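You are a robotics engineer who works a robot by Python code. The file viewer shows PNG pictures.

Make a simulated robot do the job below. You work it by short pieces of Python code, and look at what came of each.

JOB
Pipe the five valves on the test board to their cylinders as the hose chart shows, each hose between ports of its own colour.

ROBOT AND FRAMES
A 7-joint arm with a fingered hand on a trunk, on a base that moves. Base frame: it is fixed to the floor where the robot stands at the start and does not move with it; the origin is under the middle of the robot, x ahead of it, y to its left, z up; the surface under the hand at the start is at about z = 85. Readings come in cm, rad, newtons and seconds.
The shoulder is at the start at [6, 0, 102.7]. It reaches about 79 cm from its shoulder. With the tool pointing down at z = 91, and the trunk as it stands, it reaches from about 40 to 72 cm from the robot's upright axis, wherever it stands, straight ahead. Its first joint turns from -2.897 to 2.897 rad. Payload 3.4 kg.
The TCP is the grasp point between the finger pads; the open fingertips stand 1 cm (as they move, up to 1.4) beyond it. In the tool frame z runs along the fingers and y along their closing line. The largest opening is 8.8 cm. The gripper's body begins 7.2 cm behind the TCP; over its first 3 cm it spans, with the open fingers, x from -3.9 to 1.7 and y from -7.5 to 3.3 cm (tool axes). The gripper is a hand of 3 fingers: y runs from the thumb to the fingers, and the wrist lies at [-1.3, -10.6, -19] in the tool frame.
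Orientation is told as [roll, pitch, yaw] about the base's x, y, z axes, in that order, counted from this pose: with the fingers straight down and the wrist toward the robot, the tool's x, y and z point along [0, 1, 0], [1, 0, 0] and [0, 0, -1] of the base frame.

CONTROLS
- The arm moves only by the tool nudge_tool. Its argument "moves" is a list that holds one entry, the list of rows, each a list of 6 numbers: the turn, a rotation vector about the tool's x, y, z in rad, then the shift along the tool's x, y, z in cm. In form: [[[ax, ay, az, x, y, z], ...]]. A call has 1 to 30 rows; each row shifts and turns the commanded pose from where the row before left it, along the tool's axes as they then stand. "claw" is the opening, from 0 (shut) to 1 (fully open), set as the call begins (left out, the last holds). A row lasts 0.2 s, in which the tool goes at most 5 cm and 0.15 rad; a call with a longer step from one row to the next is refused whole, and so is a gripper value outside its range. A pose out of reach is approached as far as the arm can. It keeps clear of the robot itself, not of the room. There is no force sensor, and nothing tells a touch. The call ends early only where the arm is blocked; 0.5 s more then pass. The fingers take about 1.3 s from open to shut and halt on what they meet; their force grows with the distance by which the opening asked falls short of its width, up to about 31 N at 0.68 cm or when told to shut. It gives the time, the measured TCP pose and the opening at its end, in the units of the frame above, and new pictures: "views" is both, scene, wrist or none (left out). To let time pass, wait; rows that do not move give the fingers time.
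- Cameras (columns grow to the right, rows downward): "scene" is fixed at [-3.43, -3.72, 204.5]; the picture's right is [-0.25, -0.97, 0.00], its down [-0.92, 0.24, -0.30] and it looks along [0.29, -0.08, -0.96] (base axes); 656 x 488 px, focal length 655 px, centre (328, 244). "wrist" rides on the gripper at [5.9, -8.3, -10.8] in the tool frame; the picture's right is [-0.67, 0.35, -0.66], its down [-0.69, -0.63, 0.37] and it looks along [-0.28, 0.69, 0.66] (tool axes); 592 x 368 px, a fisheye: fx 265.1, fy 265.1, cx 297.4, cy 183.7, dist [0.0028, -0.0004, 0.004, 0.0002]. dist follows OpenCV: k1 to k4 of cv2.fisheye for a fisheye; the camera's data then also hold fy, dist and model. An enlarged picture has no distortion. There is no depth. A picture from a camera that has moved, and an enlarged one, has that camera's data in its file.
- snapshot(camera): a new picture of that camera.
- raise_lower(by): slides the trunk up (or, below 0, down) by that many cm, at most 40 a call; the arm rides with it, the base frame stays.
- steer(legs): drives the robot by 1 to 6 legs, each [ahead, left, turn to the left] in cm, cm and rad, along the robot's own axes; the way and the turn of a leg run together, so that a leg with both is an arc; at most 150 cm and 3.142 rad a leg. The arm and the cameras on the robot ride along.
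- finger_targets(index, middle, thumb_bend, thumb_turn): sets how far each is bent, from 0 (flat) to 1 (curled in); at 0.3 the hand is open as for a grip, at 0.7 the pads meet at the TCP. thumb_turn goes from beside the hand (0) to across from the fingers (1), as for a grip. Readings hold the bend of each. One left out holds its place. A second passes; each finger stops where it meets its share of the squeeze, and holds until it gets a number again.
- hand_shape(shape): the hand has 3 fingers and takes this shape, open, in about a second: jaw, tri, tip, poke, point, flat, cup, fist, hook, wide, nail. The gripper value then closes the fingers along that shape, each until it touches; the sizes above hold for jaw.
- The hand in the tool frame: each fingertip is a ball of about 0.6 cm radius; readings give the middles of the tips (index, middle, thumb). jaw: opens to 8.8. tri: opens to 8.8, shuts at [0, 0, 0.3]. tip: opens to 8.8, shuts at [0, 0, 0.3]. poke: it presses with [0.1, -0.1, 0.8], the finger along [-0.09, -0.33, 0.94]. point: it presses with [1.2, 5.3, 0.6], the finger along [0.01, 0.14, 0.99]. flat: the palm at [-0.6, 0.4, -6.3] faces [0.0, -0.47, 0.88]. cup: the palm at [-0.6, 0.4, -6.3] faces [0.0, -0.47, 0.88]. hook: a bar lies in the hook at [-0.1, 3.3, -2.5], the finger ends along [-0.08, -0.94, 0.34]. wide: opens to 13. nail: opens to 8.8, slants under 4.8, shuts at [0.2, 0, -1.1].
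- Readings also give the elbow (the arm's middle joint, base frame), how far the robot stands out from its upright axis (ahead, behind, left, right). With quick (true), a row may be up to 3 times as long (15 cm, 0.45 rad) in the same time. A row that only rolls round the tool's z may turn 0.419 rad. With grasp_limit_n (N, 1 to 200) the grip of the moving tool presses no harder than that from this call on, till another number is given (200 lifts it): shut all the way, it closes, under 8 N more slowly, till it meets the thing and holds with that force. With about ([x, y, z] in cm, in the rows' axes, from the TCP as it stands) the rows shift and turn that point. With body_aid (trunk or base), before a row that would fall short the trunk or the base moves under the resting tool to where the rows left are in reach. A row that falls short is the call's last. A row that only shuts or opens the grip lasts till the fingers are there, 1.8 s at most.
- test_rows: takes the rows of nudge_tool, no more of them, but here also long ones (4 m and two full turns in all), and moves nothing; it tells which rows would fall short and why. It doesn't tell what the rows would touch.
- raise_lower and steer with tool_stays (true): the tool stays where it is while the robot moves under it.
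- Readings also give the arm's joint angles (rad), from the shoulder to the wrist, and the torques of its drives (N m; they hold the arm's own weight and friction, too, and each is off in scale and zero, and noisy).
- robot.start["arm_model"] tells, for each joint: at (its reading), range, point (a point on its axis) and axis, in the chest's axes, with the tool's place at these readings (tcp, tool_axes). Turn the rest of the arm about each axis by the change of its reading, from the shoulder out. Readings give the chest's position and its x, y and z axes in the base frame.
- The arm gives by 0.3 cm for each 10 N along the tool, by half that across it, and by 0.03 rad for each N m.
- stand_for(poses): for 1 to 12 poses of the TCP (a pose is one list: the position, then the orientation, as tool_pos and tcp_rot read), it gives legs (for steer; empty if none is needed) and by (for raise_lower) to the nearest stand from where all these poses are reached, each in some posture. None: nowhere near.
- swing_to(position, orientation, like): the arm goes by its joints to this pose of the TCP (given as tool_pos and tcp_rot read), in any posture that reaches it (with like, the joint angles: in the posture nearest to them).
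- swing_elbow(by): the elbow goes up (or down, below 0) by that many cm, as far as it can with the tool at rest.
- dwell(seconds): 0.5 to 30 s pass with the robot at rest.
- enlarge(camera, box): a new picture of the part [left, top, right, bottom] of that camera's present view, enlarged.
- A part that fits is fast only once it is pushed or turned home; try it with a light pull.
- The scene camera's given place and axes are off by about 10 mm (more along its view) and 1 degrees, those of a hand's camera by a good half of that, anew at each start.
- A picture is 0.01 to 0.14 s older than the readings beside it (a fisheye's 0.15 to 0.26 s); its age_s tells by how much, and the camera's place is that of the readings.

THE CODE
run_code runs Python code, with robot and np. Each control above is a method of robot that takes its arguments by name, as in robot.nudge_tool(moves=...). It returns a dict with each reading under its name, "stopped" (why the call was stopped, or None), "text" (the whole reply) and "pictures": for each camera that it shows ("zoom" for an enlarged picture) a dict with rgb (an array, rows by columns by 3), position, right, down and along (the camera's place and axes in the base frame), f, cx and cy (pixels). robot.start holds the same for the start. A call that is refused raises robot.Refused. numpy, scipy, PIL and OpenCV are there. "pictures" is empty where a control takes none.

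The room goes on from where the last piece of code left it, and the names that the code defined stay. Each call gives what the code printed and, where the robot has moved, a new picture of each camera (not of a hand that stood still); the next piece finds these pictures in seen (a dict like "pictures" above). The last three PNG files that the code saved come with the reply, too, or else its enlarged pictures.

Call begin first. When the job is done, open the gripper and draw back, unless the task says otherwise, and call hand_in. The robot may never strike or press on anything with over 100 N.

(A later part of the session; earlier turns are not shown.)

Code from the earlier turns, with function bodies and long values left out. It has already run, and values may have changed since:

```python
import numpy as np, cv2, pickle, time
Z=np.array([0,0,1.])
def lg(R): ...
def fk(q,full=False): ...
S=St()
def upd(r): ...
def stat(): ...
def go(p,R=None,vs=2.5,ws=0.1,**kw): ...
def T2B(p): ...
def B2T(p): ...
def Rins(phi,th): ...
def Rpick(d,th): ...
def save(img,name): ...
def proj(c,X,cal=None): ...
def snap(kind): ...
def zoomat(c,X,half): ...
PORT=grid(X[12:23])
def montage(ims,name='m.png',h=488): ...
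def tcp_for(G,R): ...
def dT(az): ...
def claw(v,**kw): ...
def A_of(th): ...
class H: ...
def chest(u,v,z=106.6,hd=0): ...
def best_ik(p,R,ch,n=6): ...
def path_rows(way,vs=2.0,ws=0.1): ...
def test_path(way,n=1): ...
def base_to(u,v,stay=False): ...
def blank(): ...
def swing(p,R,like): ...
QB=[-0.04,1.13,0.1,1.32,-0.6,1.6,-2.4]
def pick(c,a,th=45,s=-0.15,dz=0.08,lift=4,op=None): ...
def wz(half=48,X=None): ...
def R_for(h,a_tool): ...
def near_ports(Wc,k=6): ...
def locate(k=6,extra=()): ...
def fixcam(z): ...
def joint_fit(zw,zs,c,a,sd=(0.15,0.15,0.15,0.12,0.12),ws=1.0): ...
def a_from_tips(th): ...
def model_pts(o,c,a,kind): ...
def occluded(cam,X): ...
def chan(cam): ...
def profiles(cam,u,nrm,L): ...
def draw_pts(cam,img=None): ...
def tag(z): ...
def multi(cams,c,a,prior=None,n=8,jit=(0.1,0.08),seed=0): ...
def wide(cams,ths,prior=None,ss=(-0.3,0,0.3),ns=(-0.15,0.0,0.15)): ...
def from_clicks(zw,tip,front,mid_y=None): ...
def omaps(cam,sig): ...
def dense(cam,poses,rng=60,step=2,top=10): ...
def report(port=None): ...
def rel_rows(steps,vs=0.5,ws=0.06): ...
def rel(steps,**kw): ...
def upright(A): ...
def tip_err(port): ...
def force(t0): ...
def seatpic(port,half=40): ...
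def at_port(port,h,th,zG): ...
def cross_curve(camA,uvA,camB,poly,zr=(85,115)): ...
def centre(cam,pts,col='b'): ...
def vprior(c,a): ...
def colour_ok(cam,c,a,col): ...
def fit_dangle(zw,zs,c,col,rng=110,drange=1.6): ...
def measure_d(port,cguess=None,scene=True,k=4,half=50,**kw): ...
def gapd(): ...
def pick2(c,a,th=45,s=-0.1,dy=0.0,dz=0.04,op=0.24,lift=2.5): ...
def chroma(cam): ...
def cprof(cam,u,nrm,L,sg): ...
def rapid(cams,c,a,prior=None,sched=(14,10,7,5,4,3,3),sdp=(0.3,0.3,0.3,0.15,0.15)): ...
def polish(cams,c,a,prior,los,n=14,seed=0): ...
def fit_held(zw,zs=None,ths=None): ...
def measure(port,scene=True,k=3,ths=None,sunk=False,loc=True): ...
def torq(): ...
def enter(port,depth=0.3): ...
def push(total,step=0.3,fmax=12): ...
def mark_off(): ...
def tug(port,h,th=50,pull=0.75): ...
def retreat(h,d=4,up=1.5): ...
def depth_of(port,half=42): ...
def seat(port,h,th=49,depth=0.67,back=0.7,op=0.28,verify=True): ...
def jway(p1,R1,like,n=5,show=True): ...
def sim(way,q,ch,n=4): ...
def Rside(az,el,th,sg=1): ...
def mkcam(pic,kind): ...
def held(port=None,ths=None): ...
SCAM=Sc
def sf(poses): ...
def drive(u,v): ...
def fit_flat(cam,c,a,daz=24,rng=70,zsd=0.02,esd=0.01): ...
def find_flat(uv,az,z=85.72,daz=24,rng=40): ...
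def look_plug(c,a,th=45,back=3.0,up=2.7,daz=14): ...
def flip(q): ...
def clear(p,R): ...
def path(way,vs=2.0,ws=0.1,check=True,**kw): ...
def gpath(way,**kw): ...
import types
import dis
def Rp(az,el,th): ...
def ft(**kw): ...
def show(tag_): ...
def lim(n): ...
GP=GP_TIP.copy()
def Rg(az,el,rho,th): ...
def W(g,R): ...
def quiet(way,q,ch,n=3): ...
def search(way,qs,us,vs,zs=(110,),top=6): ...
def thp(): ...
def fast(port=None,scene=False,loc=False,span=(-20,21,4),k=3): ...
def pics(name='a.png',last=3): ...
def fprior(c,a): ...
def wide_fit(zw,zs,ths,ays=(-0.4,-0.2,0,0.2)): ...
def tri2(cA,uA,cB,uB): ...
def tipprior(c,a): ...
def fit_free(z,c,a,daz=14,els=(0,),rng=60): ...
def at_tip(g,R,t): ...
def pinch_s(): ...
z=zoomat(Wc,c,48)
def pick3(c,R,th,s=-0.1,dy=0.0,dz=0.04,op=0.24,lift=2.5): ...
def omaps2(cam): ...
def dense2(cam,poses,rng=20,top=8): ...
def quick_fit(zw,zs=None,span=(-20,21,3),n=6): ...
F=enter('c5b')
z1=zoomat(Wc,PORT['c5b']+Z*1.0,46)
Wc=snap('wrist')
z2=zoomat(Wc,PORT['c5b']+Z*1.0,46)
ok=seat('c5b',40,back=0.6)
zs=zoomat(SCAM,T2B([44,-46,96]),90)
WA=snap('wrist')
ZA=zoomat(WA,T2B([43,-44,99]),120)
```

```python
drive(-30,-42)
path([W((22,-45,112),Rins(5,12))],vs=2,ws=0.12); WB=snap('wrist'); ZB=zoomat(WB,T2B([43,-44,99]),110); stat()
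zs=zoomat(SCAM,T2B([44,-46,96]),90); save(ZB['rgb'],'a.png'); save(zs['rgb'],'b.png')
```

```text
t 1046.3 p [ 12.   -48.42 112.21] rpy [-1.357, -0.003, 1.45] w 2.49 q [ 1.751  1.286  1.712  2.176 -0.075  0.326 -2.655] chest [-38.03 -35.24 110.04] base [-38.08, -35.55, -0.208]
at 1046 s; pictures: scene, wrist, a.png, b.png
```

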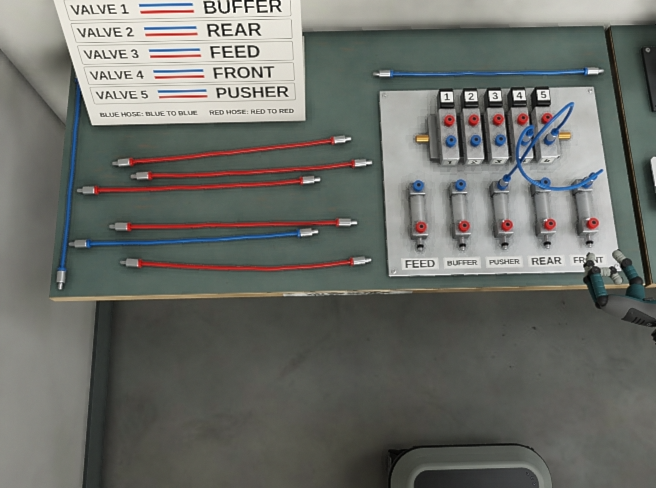

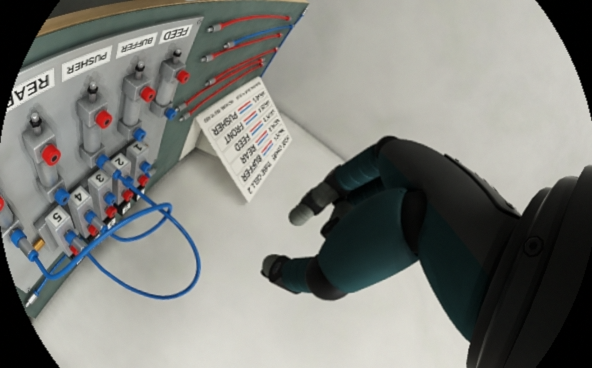

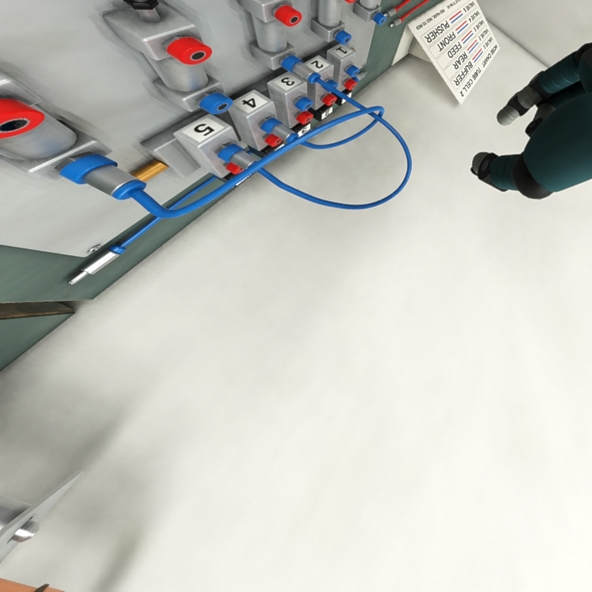

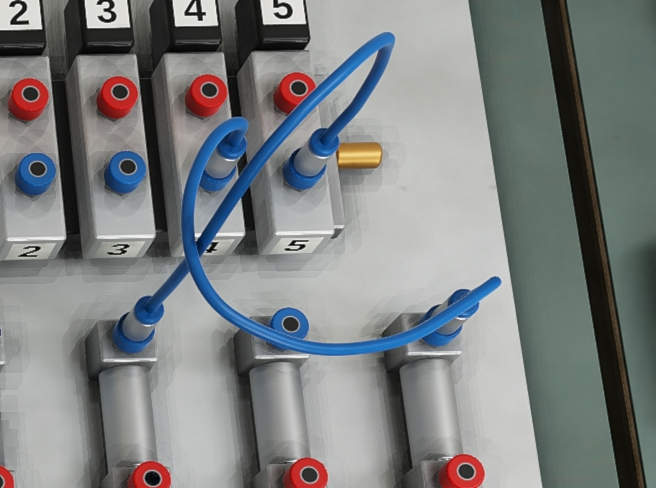

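```python
open('lib40.py','w').write('''
def curve3(cA,ptsA,cB,polyB,zr=(85,120)):
    P=np.array(polyB,float); dense_=np.vstack([np.linspace(P[i],P[i+1],12,endpoint=False) for i in range(len(P)-1)]+[P[-1:]]); out=[]
    for uv in ptsA:
        r=[tri2(cA,uv,cB,w) for w in dense_]; e=np.array([b[1] if zr[0]<b[0][2]<zr[1] else 9 for b in r])
        loc=[i for i in range(len(e)) if e[i]<0.35 and e[i]<=e[max(0,i-6):i+7].min()]
        print(uv,[(np.round(B2T(r[i][0]),1).tolist(),i//12) for i in loc])
''')
exec(open('lib40.py').read())
polyb4=[(232,143),(243,128),(228,124),(205,145),(191,190),(190,240),(203,285),(235,318),(285,342),(335,349),(385,344),(430,326),(470,298),(498,283),(465,303)]
curve3(ZB,[(165,213),(210,195),(255,167),(300,140),(345,118),(380,110),(378,120),(355,137),(320,147)],zs,polyb4)
polyb1=[(150,308),(190,262),(230,200),(280,130),(335,72),(375,42),(391,42),(383,70),(358,108),(327,140)]
print(); curve3(ZB,[(345,93),(385,122),(407,150),(405,185),(365,206),(310,198),(270,178)],zs,polyb1)
```

```text
(165, 213) [([41.5, -53.7, 96.2], 12)]
(210, 195) [([40.3, -51.7, 97.7], 12), ([40.2, -51.7, 97.7], 13)]
(255, 167) [([38.5, -49.0, 98.7], 10)]
(300, 140) [([49.8, -42.2, 95.4], 0), ([50.7, -41.9, 95.1], 2), ([37.3, -45.9, 99.6], 9)]
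(345, 118) [([44.7, -38.7, 98.5], 4), ([37.0, -42.1, 100.9], 8)]
(380, 110) [([38.6, -38.3, 102.4], 6)]
(378, 120) [([42.5, -37.4, 102.2], 4), ([36.0, -40.8, 103.6], 8)]
(355, 137) [([47.1, -39.1, 100.8], 2), ([35.8, -43.6, 103.2], 9)]
(320, 147) [([49.2, -41.8, 98.0], 1), ([36.6, -45.7, 101.5], 9)]

(345, 93) [([41.3, -37.5, 97.1], 0)]
(385, 122) [([41.4, -37.7, 103.3], 1)]
(407, 150) [([42.7, -38.7, 107.8], 2)]
(405, 185) [([45.6, -41.5, 110.4], 3), ([43.7, -42.1, 110.3], 8)]
(365, 206) [([48.5, -45.1, 107.8], 5), ([48.1, -45.2, 107.8], 6)]
(310, 198) [([51.4, -46.8, 101.6], 4), ([49.7, -47.0, 101.8], 7)]
(270, 178) [([52.4, -46.8, 95.9], 3), ([50.0, -47.2, 96.7], 8)]
at 1046 s; pictures: none, as the robot has not moved
```

```python
def unk(el,P=(41.9,-53.5,96.4),az=-57,th=35,L=1.9):
    R=Rside(az,el,th,1); a=R@A_of(th); return (tcp_for(T2B(P)-a*L,R),R)
way=[unk(e) for e in (-22,-50,-80,-105,-128)]
for p,R in way: print('cam',B2T(p+R@np.array([5.9,-8.3,-10.8])),'wrist',B2T(p+R@np.array([-1.3,-10.6,-19])),'knuckle',B2T(p+R@np.array([0,4.5,-4])))
out=search(way,[QB,[0.2,1.2,0.3,1.0,2.4,-1.5,0.3],[0.8,1.2,0.8,1.2,0,1.4,-2.0],[1.0,1.4,1.5,1.2,-0.5,1.0,-1.6]],(-30,-24,-18,-12),(-60,-52,-44,-36),zs=(110,100),top=10)
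```

```text
cam [ 31.428 -60.195 105.388] wrist [ 24.374 -54.083 111.492] knuckle [ 35.855 -50.571  93.869]
cam [ 33.731 -63.742 104.377] wrist [ 28.81  -60.914 113.977] knuckle [ 35.574 -50.139  96.864]
cam [ 35.602 -66.622 101.238] wrist [ 33.663 -68.387 112.078] knuckle [ 36.158 -51.038  99.934]
cam [ 36.329 -67.742  97.584] wrist [ 36.863 -73.315 107.228] knuckle [ 37.236 -52.698 101.797]
cam [ 36.195 -67.536  94.008] wrist [ 38.567 -75.939 100.946] knuckle [ 38.524 -54.681 102.623]
margin 0.51 base (-18,-60,100) posture 2 elbow z 101 [ 0.71  0.33  0.99  1.92 -0.62  0.32 -2.29] [ 0.88  1.55  1.57  1.05  0.02  1.26 -2.26]
margin 0.46 base (-18,-52,100) posture 3 elbow z 100 [ 1.24  0.84  1.55  1.94 -1.26  0.62 -2.12] [ 0.83  1.6   1.69  0.73 -0.1   1.55 -2.22]
margin 0.45 base (-12,-60,100) posture 2 elbow z 100 [ 1.41  0.11  1.65  2.17 -0.21  0.23 -2.58] [ 1.14  1.56  1.58  1.46  0.02  1.12 -2.26]
margin 0.43 base (-12,-52,100) posture 3 elbow z 99 [ 1.52  0.78  1.75  2.19 -1.25  0.57 -2.05] [ 1.17  1.63  1.67  1.24 -0.09  1.36 -2.2 ]
margin 0.43 base (-18,-60,100) posture 3 elbow z 99 [ 0.98  0.69  1.44  1.92 -1.29  0.59 -1.87] [ 0.87  1.63  1.7   1.05 -0.13  1.26 -2.19]
margin 0.39 base (-12,-60,100) posture 3 elbow z 98 [ 1.28  0.56  1.69  2.17 -1.27  0.52 -1.76] [ 1.14  1.67  1.69  1.46 -0.15  1.12 -2.16]
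margin 0.37 base (-18,-52,100) posture 2 elbow z 100 [ 1.1   0.42  1.21  1.94 -0.49  0.33 -2.63] [ 0.84  1.55  1.57  0.73  0.02  1.54 -2.26]
margin 0.35 base (-12,-44,100) posture 3 elbow z 100 [ 1.66  0.99  1.75  2.13 -1.2   0.67 -2.36] [ 1.09  1.6   1.66  0.87 -0.06  1.66 -2.22]
margin 0.33 base (-18,-52,110) posture 0 elbow z 106 [ 0.65  0.49  0.67  2.02 -0.39  0.01 -2.72] [ 0.78  1.73  1.53  0.61 -0.05  1.6  -2.42]
margin 0.32 base (-18,-52,110) posture 2 elbow z 106 [ 0.66  0.5   0.68  2.02 -0.73  0.02 -2.39] [ 0.78  1.74  1.57  0.61 -0.09  1.6  -2.41]
at 1046 s; pictures: none, as the robot has not moved
```

```python
upd(robot.raise_lower(by=-10)); path([W((17,-48,104),S.R)],vs=2); drive(-18,-55); print(B2T(S.p))
p0,R0=unk(-22); zt=R0[:,2]
way=[W((31,-60,102),Rside(-60,-55,30,1)),(p0-zt*3.5,R0)]
sim(way+[unk(e) for e in (-22,-60,-100,-128)],S.q,(S.cp,S.cR)); path(way,vs=1.5,ws=0.1); stat()
G0=p0+R0@GP
Wc=snap('wrist'); z=zoomat(Wc,G0,70); zs=zoomat(SCAM,G0,55); save(z['rgb'],'a.png'); save(zs['rgb'],'b.png'); print(proj(z,G0),proj(zs,G0))
```

```text
[ 28.793 -60.611 103.95 ]
[ 30.766 -60.023 102.139] q [ 1.699  1.107  1.869  1.962 -0.546  0.944 -2.538] err 0.00 elbow [-11.577 -78.132 112.852] wrist [ 18.373 -70.179 116.88 ]
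[ 37.261 -51.985  97.934] q [ 1.329  0.579  1.591  2.084 -1.073  0.462 -2.08 ] err 0.00 elbow [ -5.203 -68.011 122.148] wrist [ 20.966 -54.116 112.216]
[ 40.68  -51.985  97.182] q [ 1.13   0.664  1.431  1.948 -1.144  0.5   -2.077] err 0.00 elbow [ -1.857 -68.463 120.528] wrist [ 24.383 -54.116 111.464]
[ 41.165 -52.733  98.208] q [ 1.118  1.175  1.639  1.575 -0.728  0.952 -2.356] err 0.00 elbow [  1.63  -75.073 110.573] wrist [ 30.474 -63.497 113.825]
[ 41.931 -53.912  98.456] q [ 0.97   1.464  1.689  1.135 -0.376  1.283 -2.324] err 0.00 elbow [  5.494 -74.448 103.489] wrist [ 36.298 -72.466 108.357]
[ 42.434 -54.686  98.045] q [ 0.87   1.607  1.664  0.882 -0.085  1.425 -2.224] err 0.00 elbow [  7.471 -72.746  99.698] wrist [ 38.535 -75.912 100.921]
path err [-0.006  0.047 -0.094] 2.7325048328290777 time_s: 1056.2
tool_pos: [25.73, -58.51, 97.84]
tcp_rot: [-0.964, 1.19, 1.933]
width: 2.49
shape: tip
bend: [0.58, 0.93, 0.58, 1.0]
fingertips: [[-0.04, 1.89, 0.42], [-0.67, -0.26, -4.01], [-0.03, -1.
Traceback (most recent call last):
  File "code199", line 4, in <module>
    sim(way+[unk(e) for e in (-22,-60,-100,-128)],S.q,(S.cp,S.cR)); path(way,vs=1.5,ws=0.1); stat()
                                                                    ~~~~^^^^^^^^^^^^^^^^^^^
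RuntimeError: fell short
at 1056 s; pictures: scene, wrist
```

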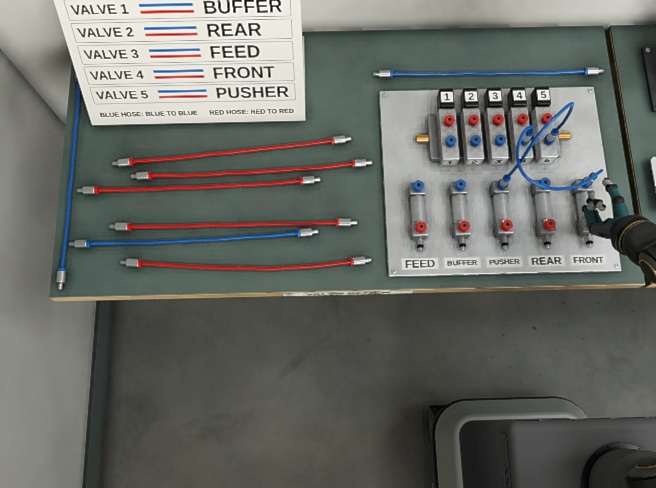

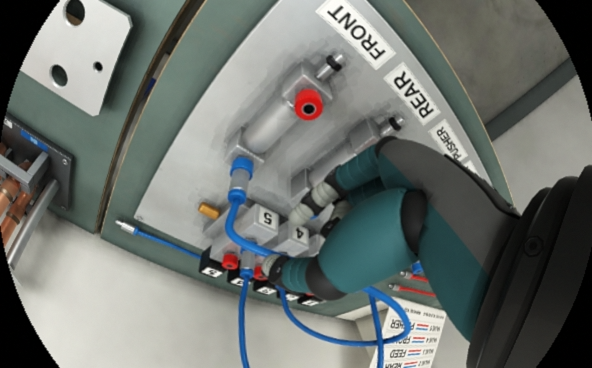

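```python
t=open('lib1.py').read(); print([l for l in t.split('\n') if 'R0' in l][:6])
names=set()
def walk(co):
    for ins in dis.get_instructions(co):
        if ins.opname=='LOAD_GLOBAL': names.add(ins.argval)
    for k in co.co_consts:
        if isinstance(k,types.CodeType): walk(k)
for k,f in list(globals().items()):
    if isinstance(f,types.FunctionType): walk(f.__code__)
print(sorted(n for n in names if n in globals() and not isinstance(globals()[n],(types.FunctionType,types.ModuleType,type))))
```

```text
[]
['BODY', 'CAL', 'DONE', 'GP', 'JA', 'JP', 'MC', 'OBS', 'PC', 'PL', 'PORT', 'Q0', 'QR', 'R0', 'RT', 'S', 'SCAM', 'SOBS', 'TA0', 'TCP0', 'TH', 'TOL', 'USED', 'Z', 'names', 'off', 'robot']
at 1056 s; pictures: none, as the robot has not moved
```

```python
Rs_=R0.copy(); R0=np.array([[0,1,0],[1,0,0],[0,0,-1.]]); upd(S.r); print('vs model',np.linalg.norm(lg(S.R.T@(S.cR@fk(S.q)[1]))),'vs aim',np.linalg.norm(lg(S.R.T@Rs_)))
KEEP={n:globals()[n] for n in ['BODY','CAL','GP','JA','JP','MC','PC','PL','PORT','Q0','QR','R0','RT','SCAM','TA0','TCP0','TH','TOL','Z']}
G0=p0+Rs_@GP
Wc=snap('wrist'); z=zoomat(Wc,G0,55); zs=zoomat(SCAM,G0,55); save(z['rgb'],'a.png'); save(zs['rgb'],'b.png'); print(proj(z,G0),proj(zs,G0))
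```

```text
vs model 0.0026698584457472414 vs aim 0.004068120958161888
[320.226 266.614] [325.843 241.928]
at 1056 s; pictures: a.png, b.png
```

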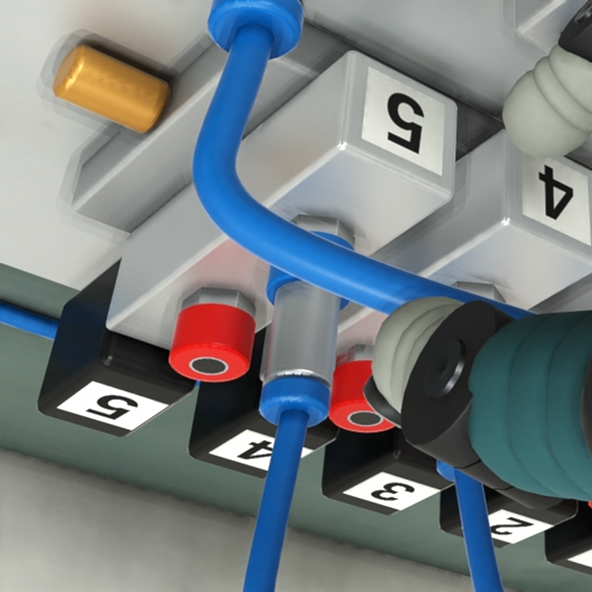

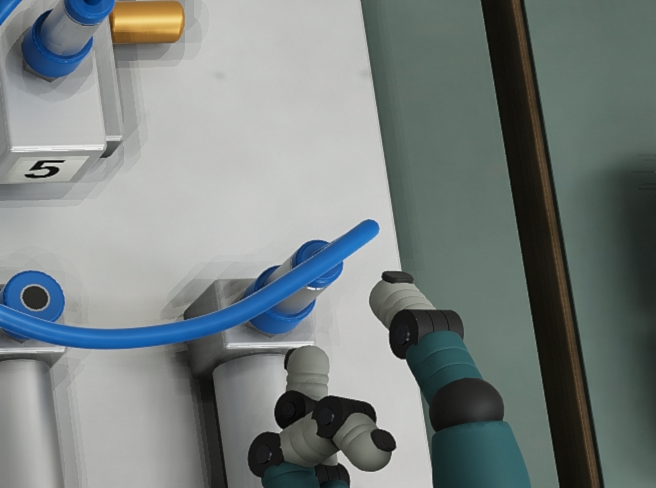

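```python
poly=[(372,229),(340,251),(300,277),(260,303),(220,323),(170,335),(110,339)]
curve3(z,[(235,212),(260,232),(300,257),(350,281),(400,299)],zs,poly)
print('collar',proj(z,PORT['c5b']+Z*2.55),proj(zs,PORT['c5b']+Z*2.55),'J1',proj(z,PORT['c5b']+Z*5.85),proj(zs,PORT['c5b']+Z*5.85))
```

```text
(235, 212) [([41.3, -53.2, 96.6], 0)]
(260, 232) [([41.0, -52.9, 96.9], 0)]
(300, 257) [([40.7, -52.5, 97.3], 0)]
(350, 281) [([40.3, -52.0, 97.6], 1)]
(400, 299) [([39.9, -51.4, 97.8], 1)]
collar [234.686  36.997] [318.963 260.984] J1 [197.26 218.49] [362.603 218.716]
at 1056 s; pictures: none, as the robot has not moved
```

```python
claw(0.2)
def unk(el,P,az=-52,th=35,L=1.9):
    R=Rside(az,el,th,1); a=R@A_of(th); return (tcp_for(T2B(P)-a*L,R),R)
R=Rside(-52,-22,35,1); a=R@A_of(35); G=T2B([40.58,-52.3,97.38]); Pv=B2T(G+a*1.9); print(Pv)
m_=dT(38); p=tcp_for(G+m_*0.08,R)
path([(p-m_*1.8,R),(p,R)],vs=0.7); print(B2T(S.p-p))
claw(0,grasp_limit_n=6); show('light'); claw(0,grasp_limit_n=20); show('firm'); print(gapd())
Wc=snap('wrist'); z=zoomat(Wc,G,55); zs=zoomat(SCAM,G,55); montage([z['rgb'],zs['rgb']],'a.png',520)
```

```text
[ 41.665 -53.688  96.668]
[ 0.005 -0.053 -0.01 ]
light [[0.04, 0.74, 0.52], [-0.67, -0.34, -3.94], [-0.08, -0.7, 0.45]] [0.64, 0.93, 0.7, 1.0] 0.0
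firm [[0.12, 0.48, 0.39], [-0.68, -0.26, -4.54], [0.0, -0.77, 0.45]] [0.66, 0.98, 0.7, 1.0] 0.0
1.257179382586272
at 1062 s; pictures: scene, wrist, a.png
```

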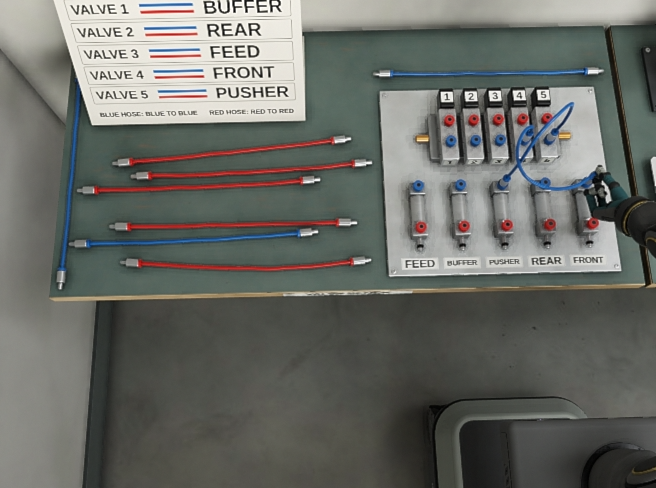

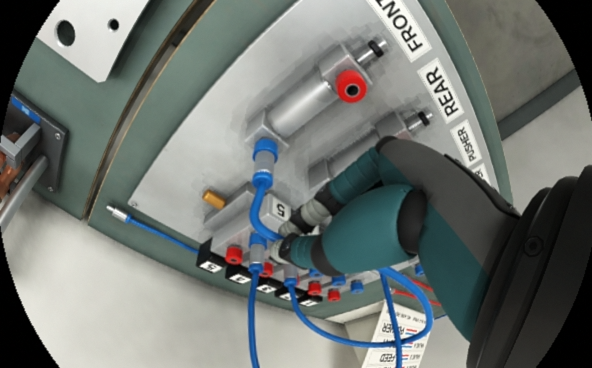

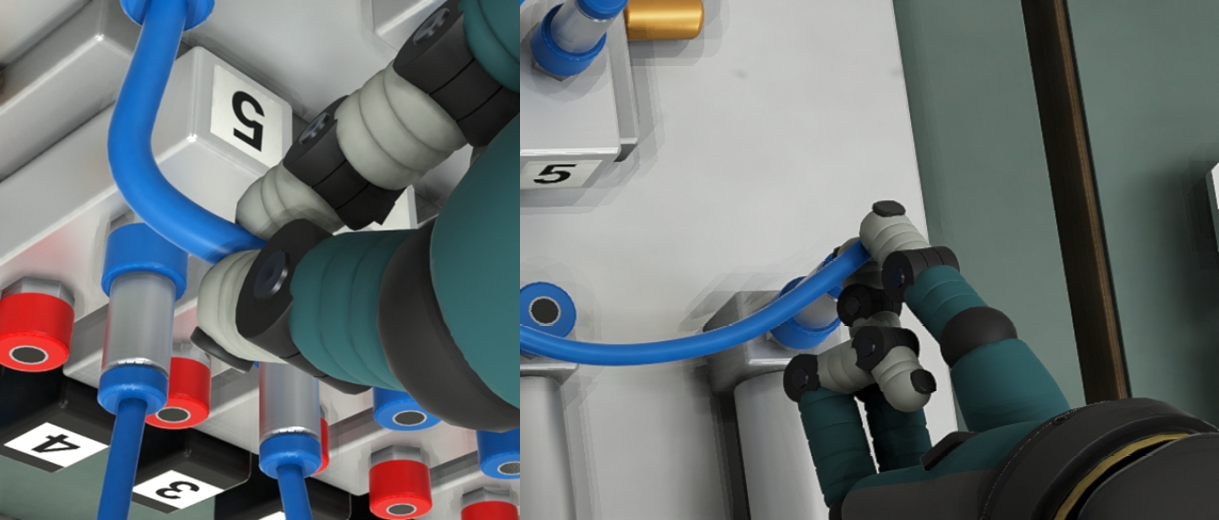

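```python
Pn=np.array([41.85,-53.55,96.55]); t0=torq(); ims=[]
for els in [(-35,-48,-60),(-72,-84,-95)]:
    path([unk(e,Pv+(Pn-Pv)*min(1,(-22-e)/50)) for e in els],vs=0.5,ws=0.08); print(np.round(force(t0),1),gapd(),S.tips[[0,2]].ravel())
    Wc=snap('wrist'); ims.append(zoomat(Wc,T2B(Pn),70)['rgb'])
montage(ims,'a.png',520)
```

```text
[-8.6  0.8  8.5] 1.257179382586272 [ 0.12  0.48  0.39  0.   -0.77  0.45]
[-9.4  0.2 12. ] 1.257179382586272 [ 0.12  0.48  0.39  0.   -0.77  0.45]
at 1066 s; pictures: scene, wrist, a.png
```

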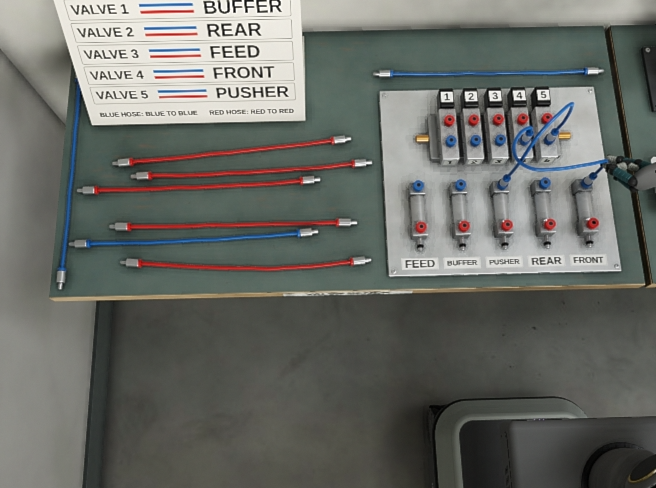

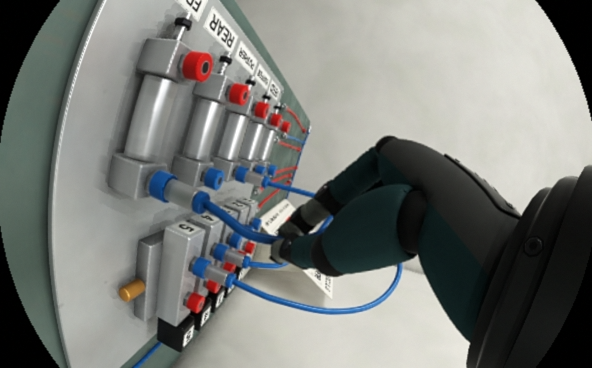

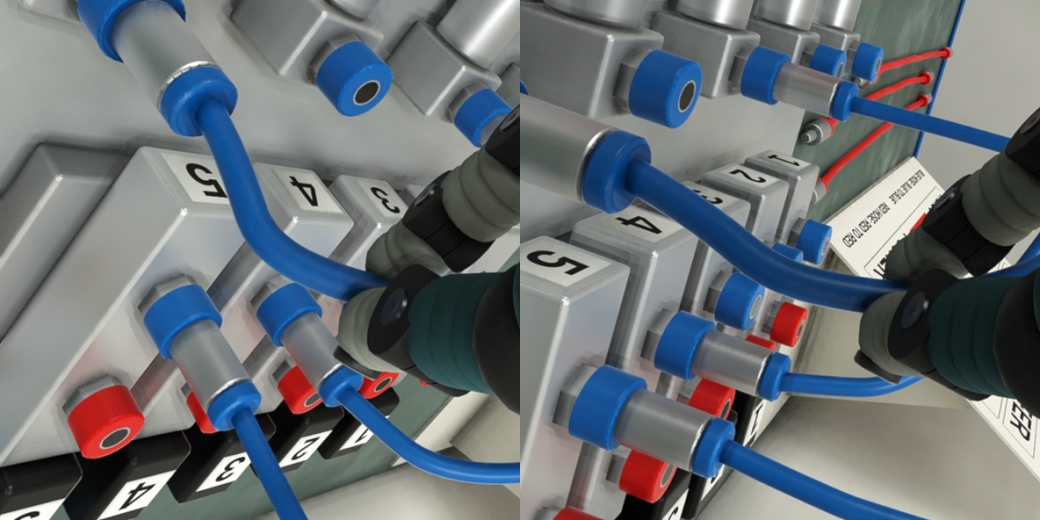

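```python
e1=B2T(dT(128))
path([unk(-108,Pn+e1*0.4),unk(-120,Pn+e1*0.8-[0,0,0.05]),unk(-132,Pn+e1*1.2-[0,0,0.12])],vs=0.5,ws=0.08); print(gapd(),S.tips[[0,2]].ravel()); stat()
Wc=snap('wrist'); z=zoomat(Wc,T2B(Pn),70); zs=zoomat(SCAM,T2B(Pn),55); save(z['rgb'],'a.png'); save(zs['rgb'],'b.png')
```

```text
1.1359577456930343 [ 0.12  0.48  0.39 -0.06 -0.64  0.33]
t 1068.1 p [ 29.74 -61.4   98.33] rpy [-0.958, -0.734, 2.027] w 0.0 q [ 0.784  1.532  1.468  0.745  0.166  1.564 -2.267] chest [-28.9  -49.96 100.33] base [-28.89, -49.87, -0.204]
at 1068 s; pictures: scene, wrist, a.png, b.png
```

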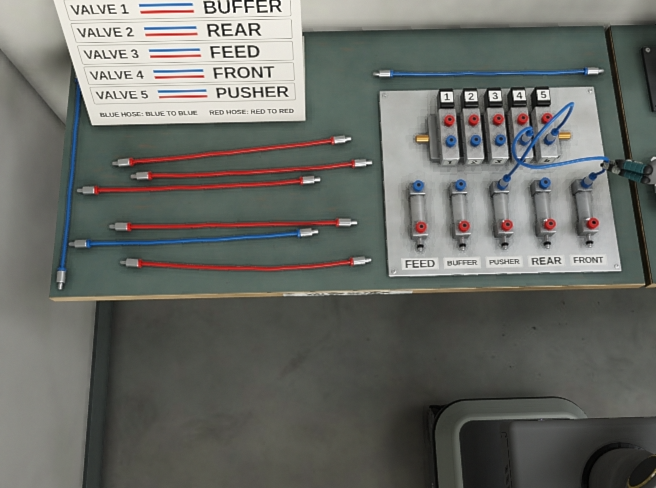

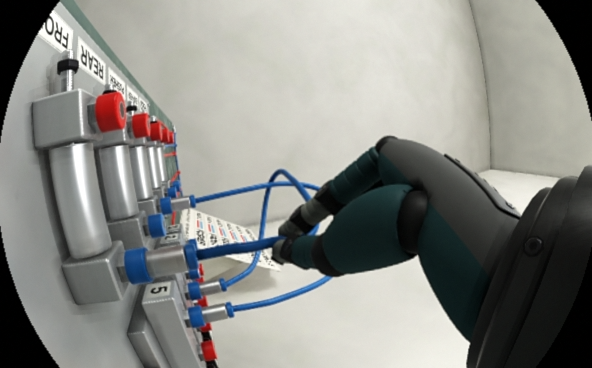

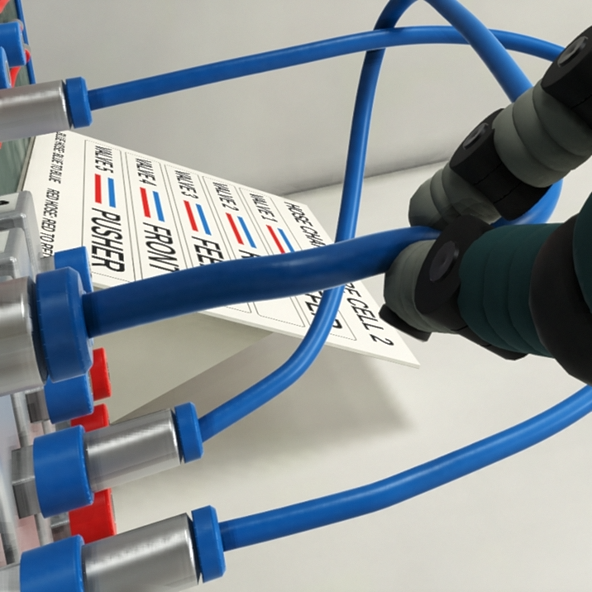

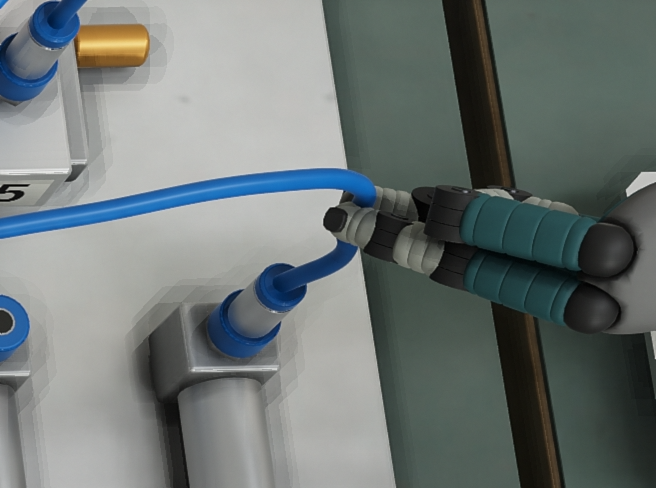

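```python
path([unk(-110,Pn+e1*0.6),unk(-88,Pn)],vs=0.5,ws=0.1)
claw(0,grasp_limit_n=4); H.p,H.R=S.p.copy(),S.R.copy(); rel([(Z*0.1,np.zeros(3),0.1)]); t0=torq(); ims=[]
Wc=snap('wrist'); ims.append(zoomat(Wc,T2B(Pn),70)['rgb'])
for k in range(4):
    rel([(Z*0.25,np.zeros(3),0.15)]); F=force(t0); print(round(S.p[2],2),np.round(F,1),round(gapd(),2))
    if F[2]>5: break
Wc=snap('wrist'); ims.append(zoomat(Wc,T2B(Pn),70)['rgb']); zs=zoomat(SCAM,T2B(Pn),55); montage(ims+[zs['rgb']],'a.png',440)
```

```text
98.71 [1.1 0.  3. ] 1.49
98.83 [1.2 0.6 6.7] 1.49
at 1073 s; pictures: scene, wrist, a.png
```

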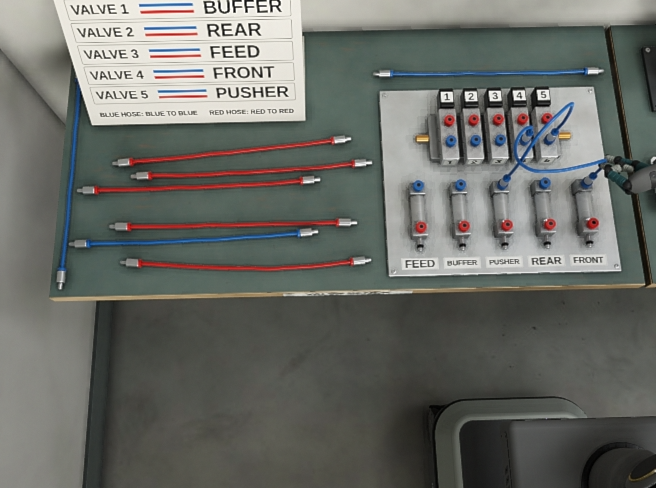

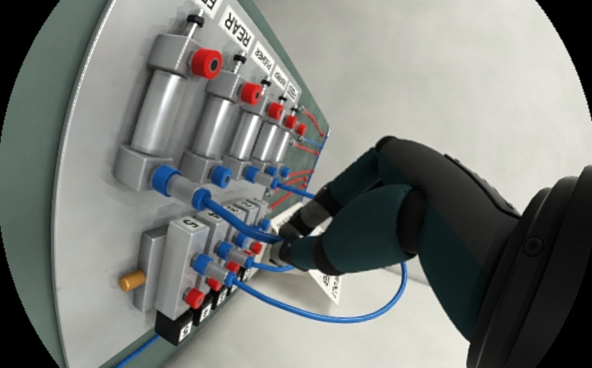

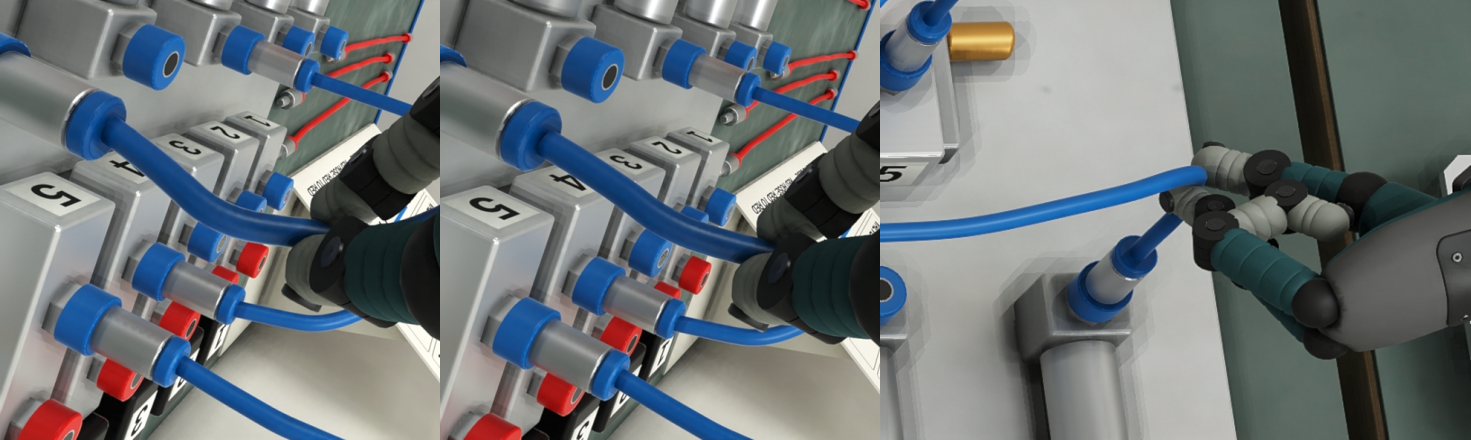

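```python
rel([(-Z*0.55,np.zeros(3),0.25)]); claw(0.3,grasp_limit_n=200)
go(S.p-dT(38)*4.5,S.R,vs=0.8)
locate(k=3); print(depth_of('c5b'))
Wc=snap('wrist'); z=zoomat(Wc,T2B(Pn),90); zs=zoomat(SCAM,T2B([44,-46,96]),90); montage([H.seat,z['rgb'],zs['rgb']],'a.png',440)
```

```text
pnp n 4 rms 0.11 true-read [0.26  0.123 0.009] rot [-0.     0.002 -0.001]
(np.float64(1.2045983647186773), 0.5699385915877522)
at 1077 s; pictures: scene, wrist, a.png
```

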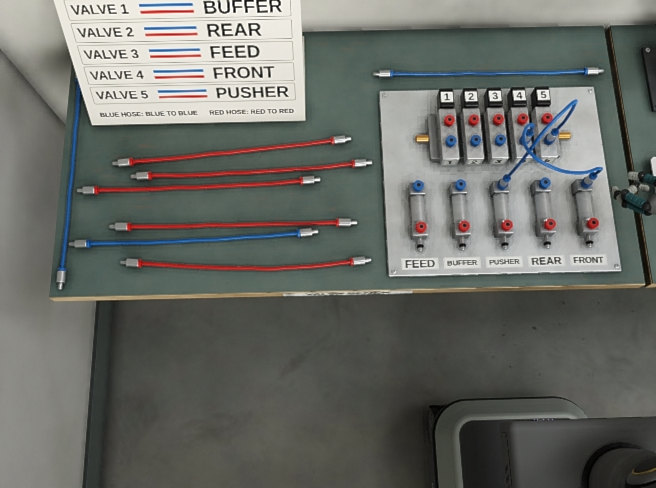

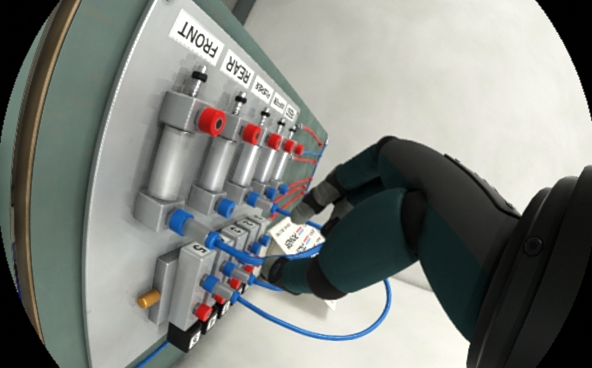

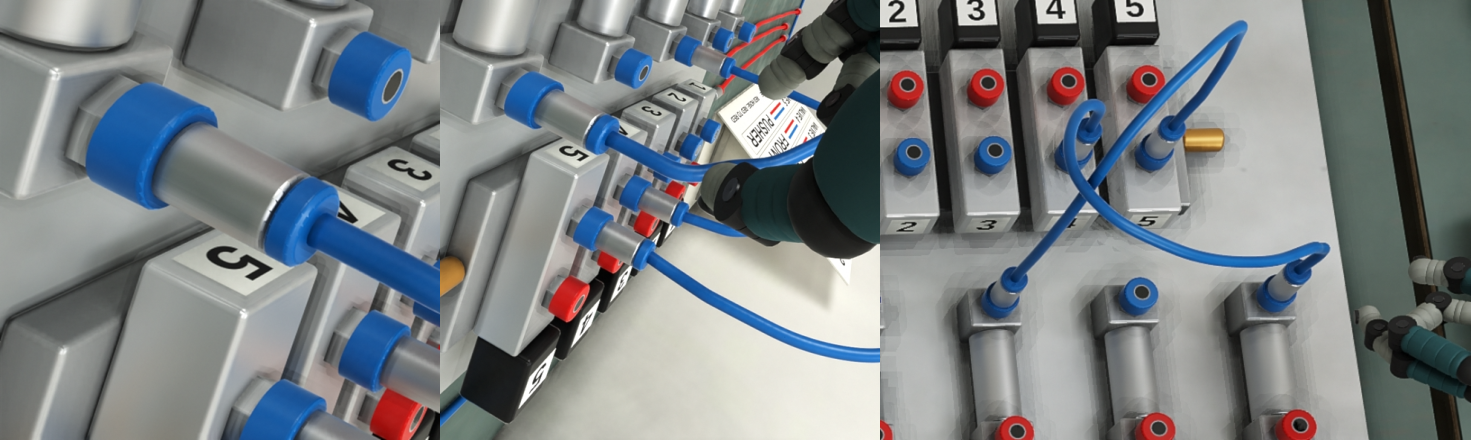

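```python
path([W((28,-56,108),Rins(20,45))],vs=2); th=48
wayP=[W((35,-1.5,85.7),Rg(-88,0,0,th)),W((33,-5,91),Rg(-88,-15,-45,th)),W((31,-14,96),Rg(-85,-45,-95,th)),W((32,-22,98),Rg(-80,-70,-105,th)),W((41,-22.3,96),Rins(-10,th)),W((41.9,-22.3,92.5),Rins(-10,th))]
out=search(wayP,[QB,[0.8,1.2,0.8,1.2,0,1.4,-2.0],[0.2,1.2,0.3,1.0,2.4,-1.5,0.3]],(-24,-18,-12),(-26,-18,-10,-2,6),zs=(110,100),top=8)
zs=zoomat(SCAM,T2B([38,15,85]),170); save(zs['rgb'],'a.png')
```

```text
margin 0.20 base (-12,6,110) posture 1 elbow z 115 [ 0.06  1.28  0.39  1.03 -0.87  1.85 -2.42] [ 1.46  1.35  1.22  1.27 -0.28  0.92 -2.39]
margin 0.02 base (-12,-2,110) posture 1 elbow z 118 [-0.11  1.38  0.43  0.85 -0.8   1.96 -2.35] [ 1.49  1.2   1.17  1.61 -0.17  0.66 -2.36]
margin 0.02 base (-12,6,110) posture 2 elbow z 108 [-0.02  1.26  0.25  1.03  2.39 -1.8   0.68] [ 1.51  1.64  1.58  1.26  2.33 -1.05  1.  ]
margin 0.01 base (-12,6,110) posture 0 elbow z 115 [-0.1   1.25  0.11  1.03 -0.64  1.76 -2.52] [ 1.45  1.32  1.18  1.27 -0.22  0.91 -2.42]
margin 0.00 base (-12,-2,110) posture 2 elbow z 110 [-0.17  1.36  0.31  0.85  2.44 -1.93  0.75] [ 1.58  1.58  1.51  1.61  2.27 -0.83  1.21]
at 1079 s; pictures: scene, wrist, a.png
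```

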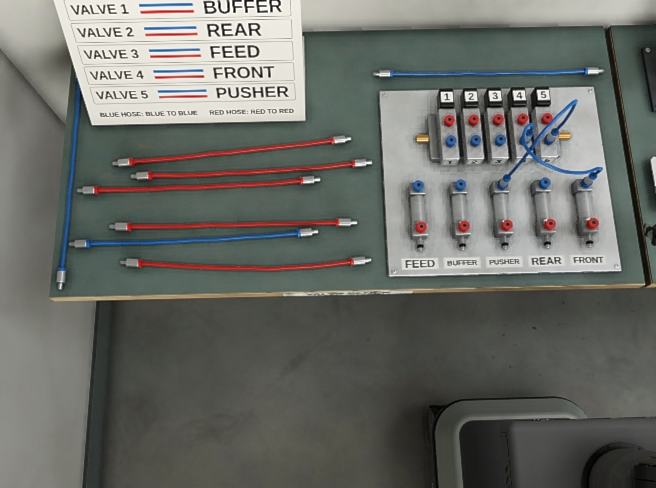

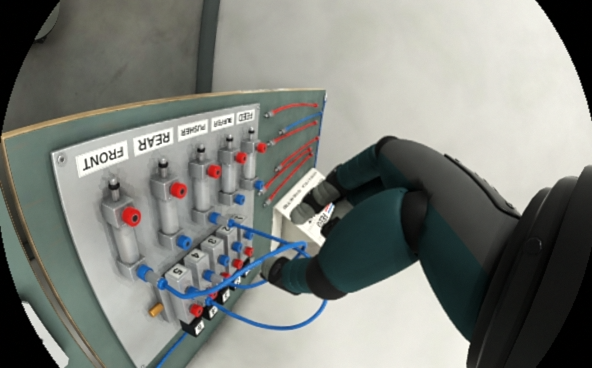

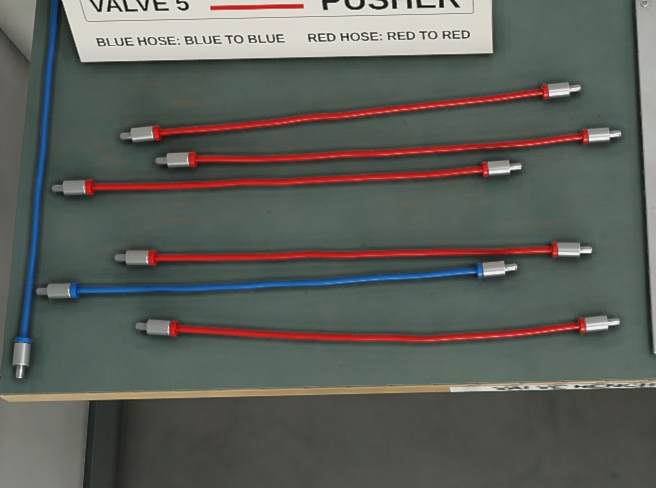

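```python
upd(robot.raise_lower(by=10)); drive(-10,6); stat()
c,a,zs,v=find_flat((35,-1.5),-88)
way=[W((36,0,106),Rg(-110,-45,-45,45)),W((35,1,95),Rg(-88,0,0,45))]
sim(way,S.q,(S.cp,S.cR)); path(way,vs=2.2,ws=0.12); H.col='b'
c1,a1,v=look_plug(c,a,45); Wc=snap('wrist'); z=zoomat(Wc,c1+a1*2,70); montage([H.find,H.look,z['rgb']],'a.png',420); stat()
```

```text
t 1084.7 p [ 35.94  -3.07 118.21] rpy [-0.786, 0.001, 1.71] w 2.64 q [ 1.705  0.817  1.827  1.77   0.079  1.124 -2.199] chest [ -8.56   7.4  110.3 ] base [-8.37, 7.59, -0.211]
plug [34.746 -1.364 85.72 ] az -85.3 score 0.54
[ 35.917   0.109 106.236] q [ 1.248  0.539  1.387  1.737 -0.37   1.256 -2.069] err 0.00 elbow [  3.776  -6.706 132.344] wrist [ 34.137  -0.773 127.918]
[34.992  1.219 95.163] q [ 0.212  1.058  0.694  1.273 -0.897  2.004 -2.322] err 0.01 elbow [ 20.066   2.501 120.814] wrist [ 45.071  15.891 107.699]
wrist fit [34.817 -1.187 85.717] az -85.9 score 0.69 shift [ 0.07   0.177 -0.003]
t 1090.2 p [34.1  -5.32 88.4 ] rpy [0.788, 0.004, 3.013] w 2.64 q [ 0.075  1.122  0.48   1.283 -0.824  1.813 -2.339] chest [ -8.41   7.68 110.18] base [-8.37, 7.57, -0.211]
at 1090 s; pictures: scene, wrist, a.png
```

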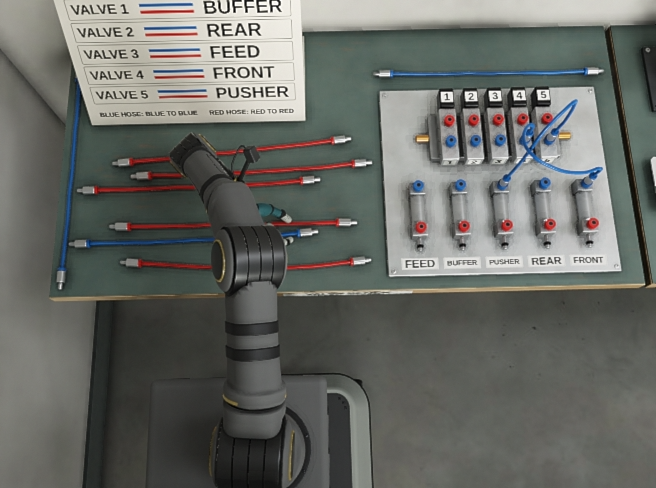

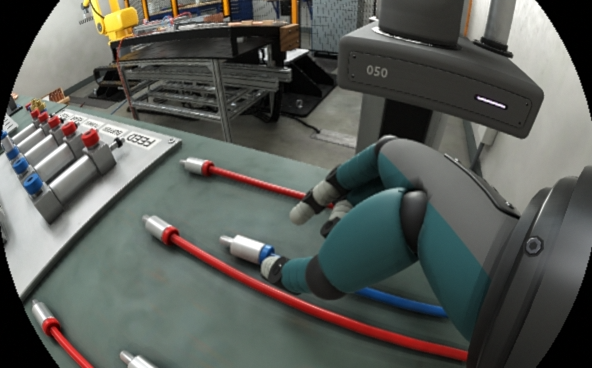

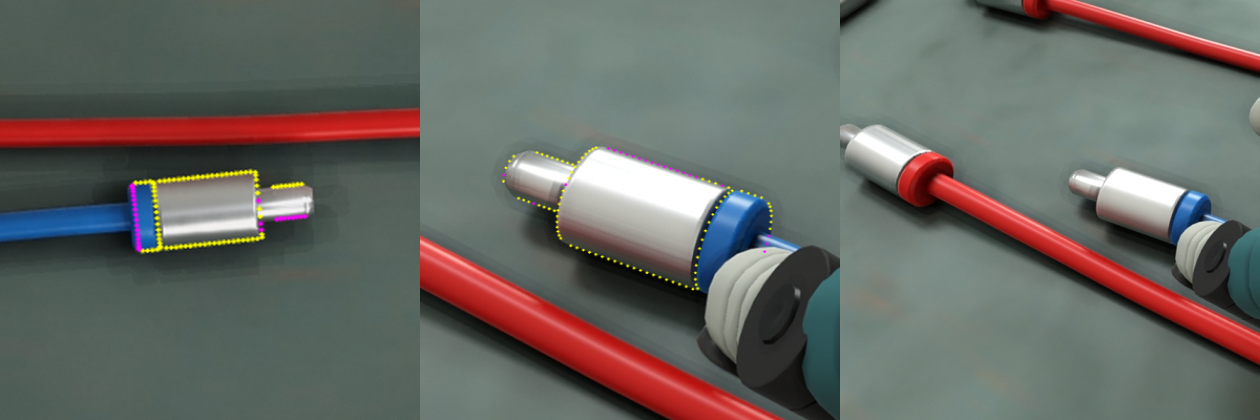

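```python
R=Rg(-88,0,0,45); tt=S.tips[2].copy()
path([at_tip((35.2,-4.9,88),R,tt)],vs=1.2); path([at_tip((35.2,-4.9,85.68),R,tt)],vs=0.5); path([at_tip((37.5,-4.9,85.68),R,tt)],vs=0.35)
path([at_tip((37.1,-4.9,86.0),R,tt),at_tip((37.0,-4.5,88.5),R,tt)],vs=0.6)
th=48; c1,a1,v=look_plug(c1,a1,th); Wc=snap('wrist'); z=zoomat(Wc,c1+a1*2,70); montage([H.look,z['rgb']],'a.png',420)
wayP=[W((33,-5,91),Rg(-88,-15,-45,th)),W((31,-14,96),Rg(-85,-45,-95,th)),W((32,-22,98),Rg(-80,-70,-103,th)),W((40,-22.3,97),Rins(-10,th-3))]
print(test_path([(tcp_for(c1,Rpick(a1,th)),Rpick(a1,th))]+wayP+[W((41.9,-22.3,92.3),Rins(-10,60))]))
```

```text
wrist fit [34.678 -1.314 85.721] az -85.7 score 0.84 shift [-0.139 -0.127  0.004]
True
at 1099 s; pictures: scene, wrist, a.png
```

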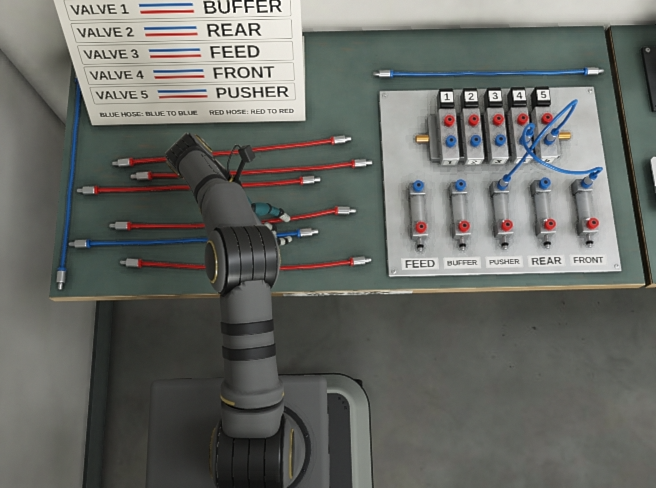

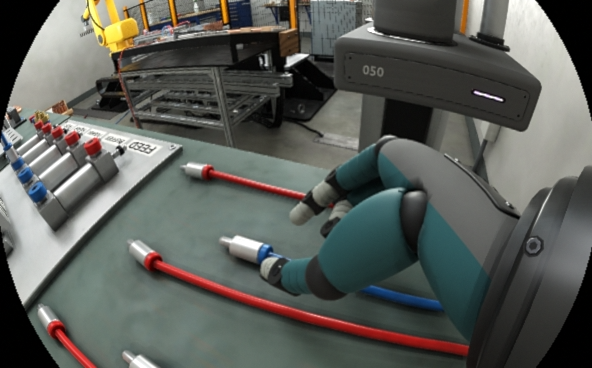

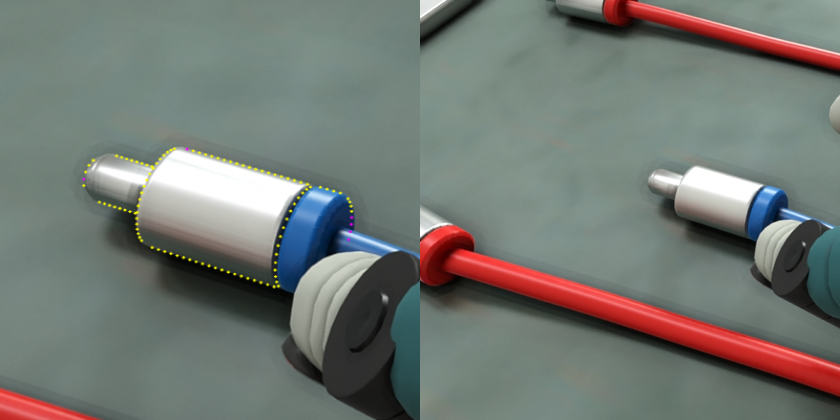

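```python
ok=pick2(c1,a1,th); H.log=[]
if ok:
    path(wayP[:3],vs=2.4,ws=0.14,check=False); fast(span=(-21,22,3))
    if 33<thp()<66:
        path([W((40,-22.3,96.5),Rins(-10,thp()-3))],vs=2,ws=0.12,check=False); fast(span=(-15,16,3)); upd(robot.dwell(seconds=0.5)); fast(span=(-6,7,3))
    print(H.log,S.tips[[0,2]]); pinch_s(); pics(last=2)
    zs=zoomat(SCAM,T2B([38,-8,92]),130); save(zs['rgb'],'b.png')
```

```text
pick err [ 0.076 -0.085  0.068] tip gaps 2.35 2.37 2.03 mid [ 0.125 -0.255  0.365]
t1109 score 0.71/0.00 th 40.7 ay -0.11 c [ 0.091 -0.021  0.193] dtip -0.00 axis [-0.065 -0.428 -0.902]
t1111 score 0.55/0.00 th 44.3 ay -0.27 c [0.125 0.006 0.338] dtip 0.00 axis [ 0.059 -0.28  -0.958]
t1112 score 0.69/0.00 th 45.0 ay -0.13 c [ 0.346 -0.092  0.234] dtip 0.00 axis [ 0.099 -0.149 -0.984]
[(1108.8, 40.7), (1110.8, 44.3), (1112.1, 45.0)] [[ 0.33  0.95  0.41]
 [ 0.31 -1.22  0.27]]
pinch at s 0.06, plug outward by -0.09, gap 2.17
at 1113 s; pictures: scene, wrist, a.png, b.png
```

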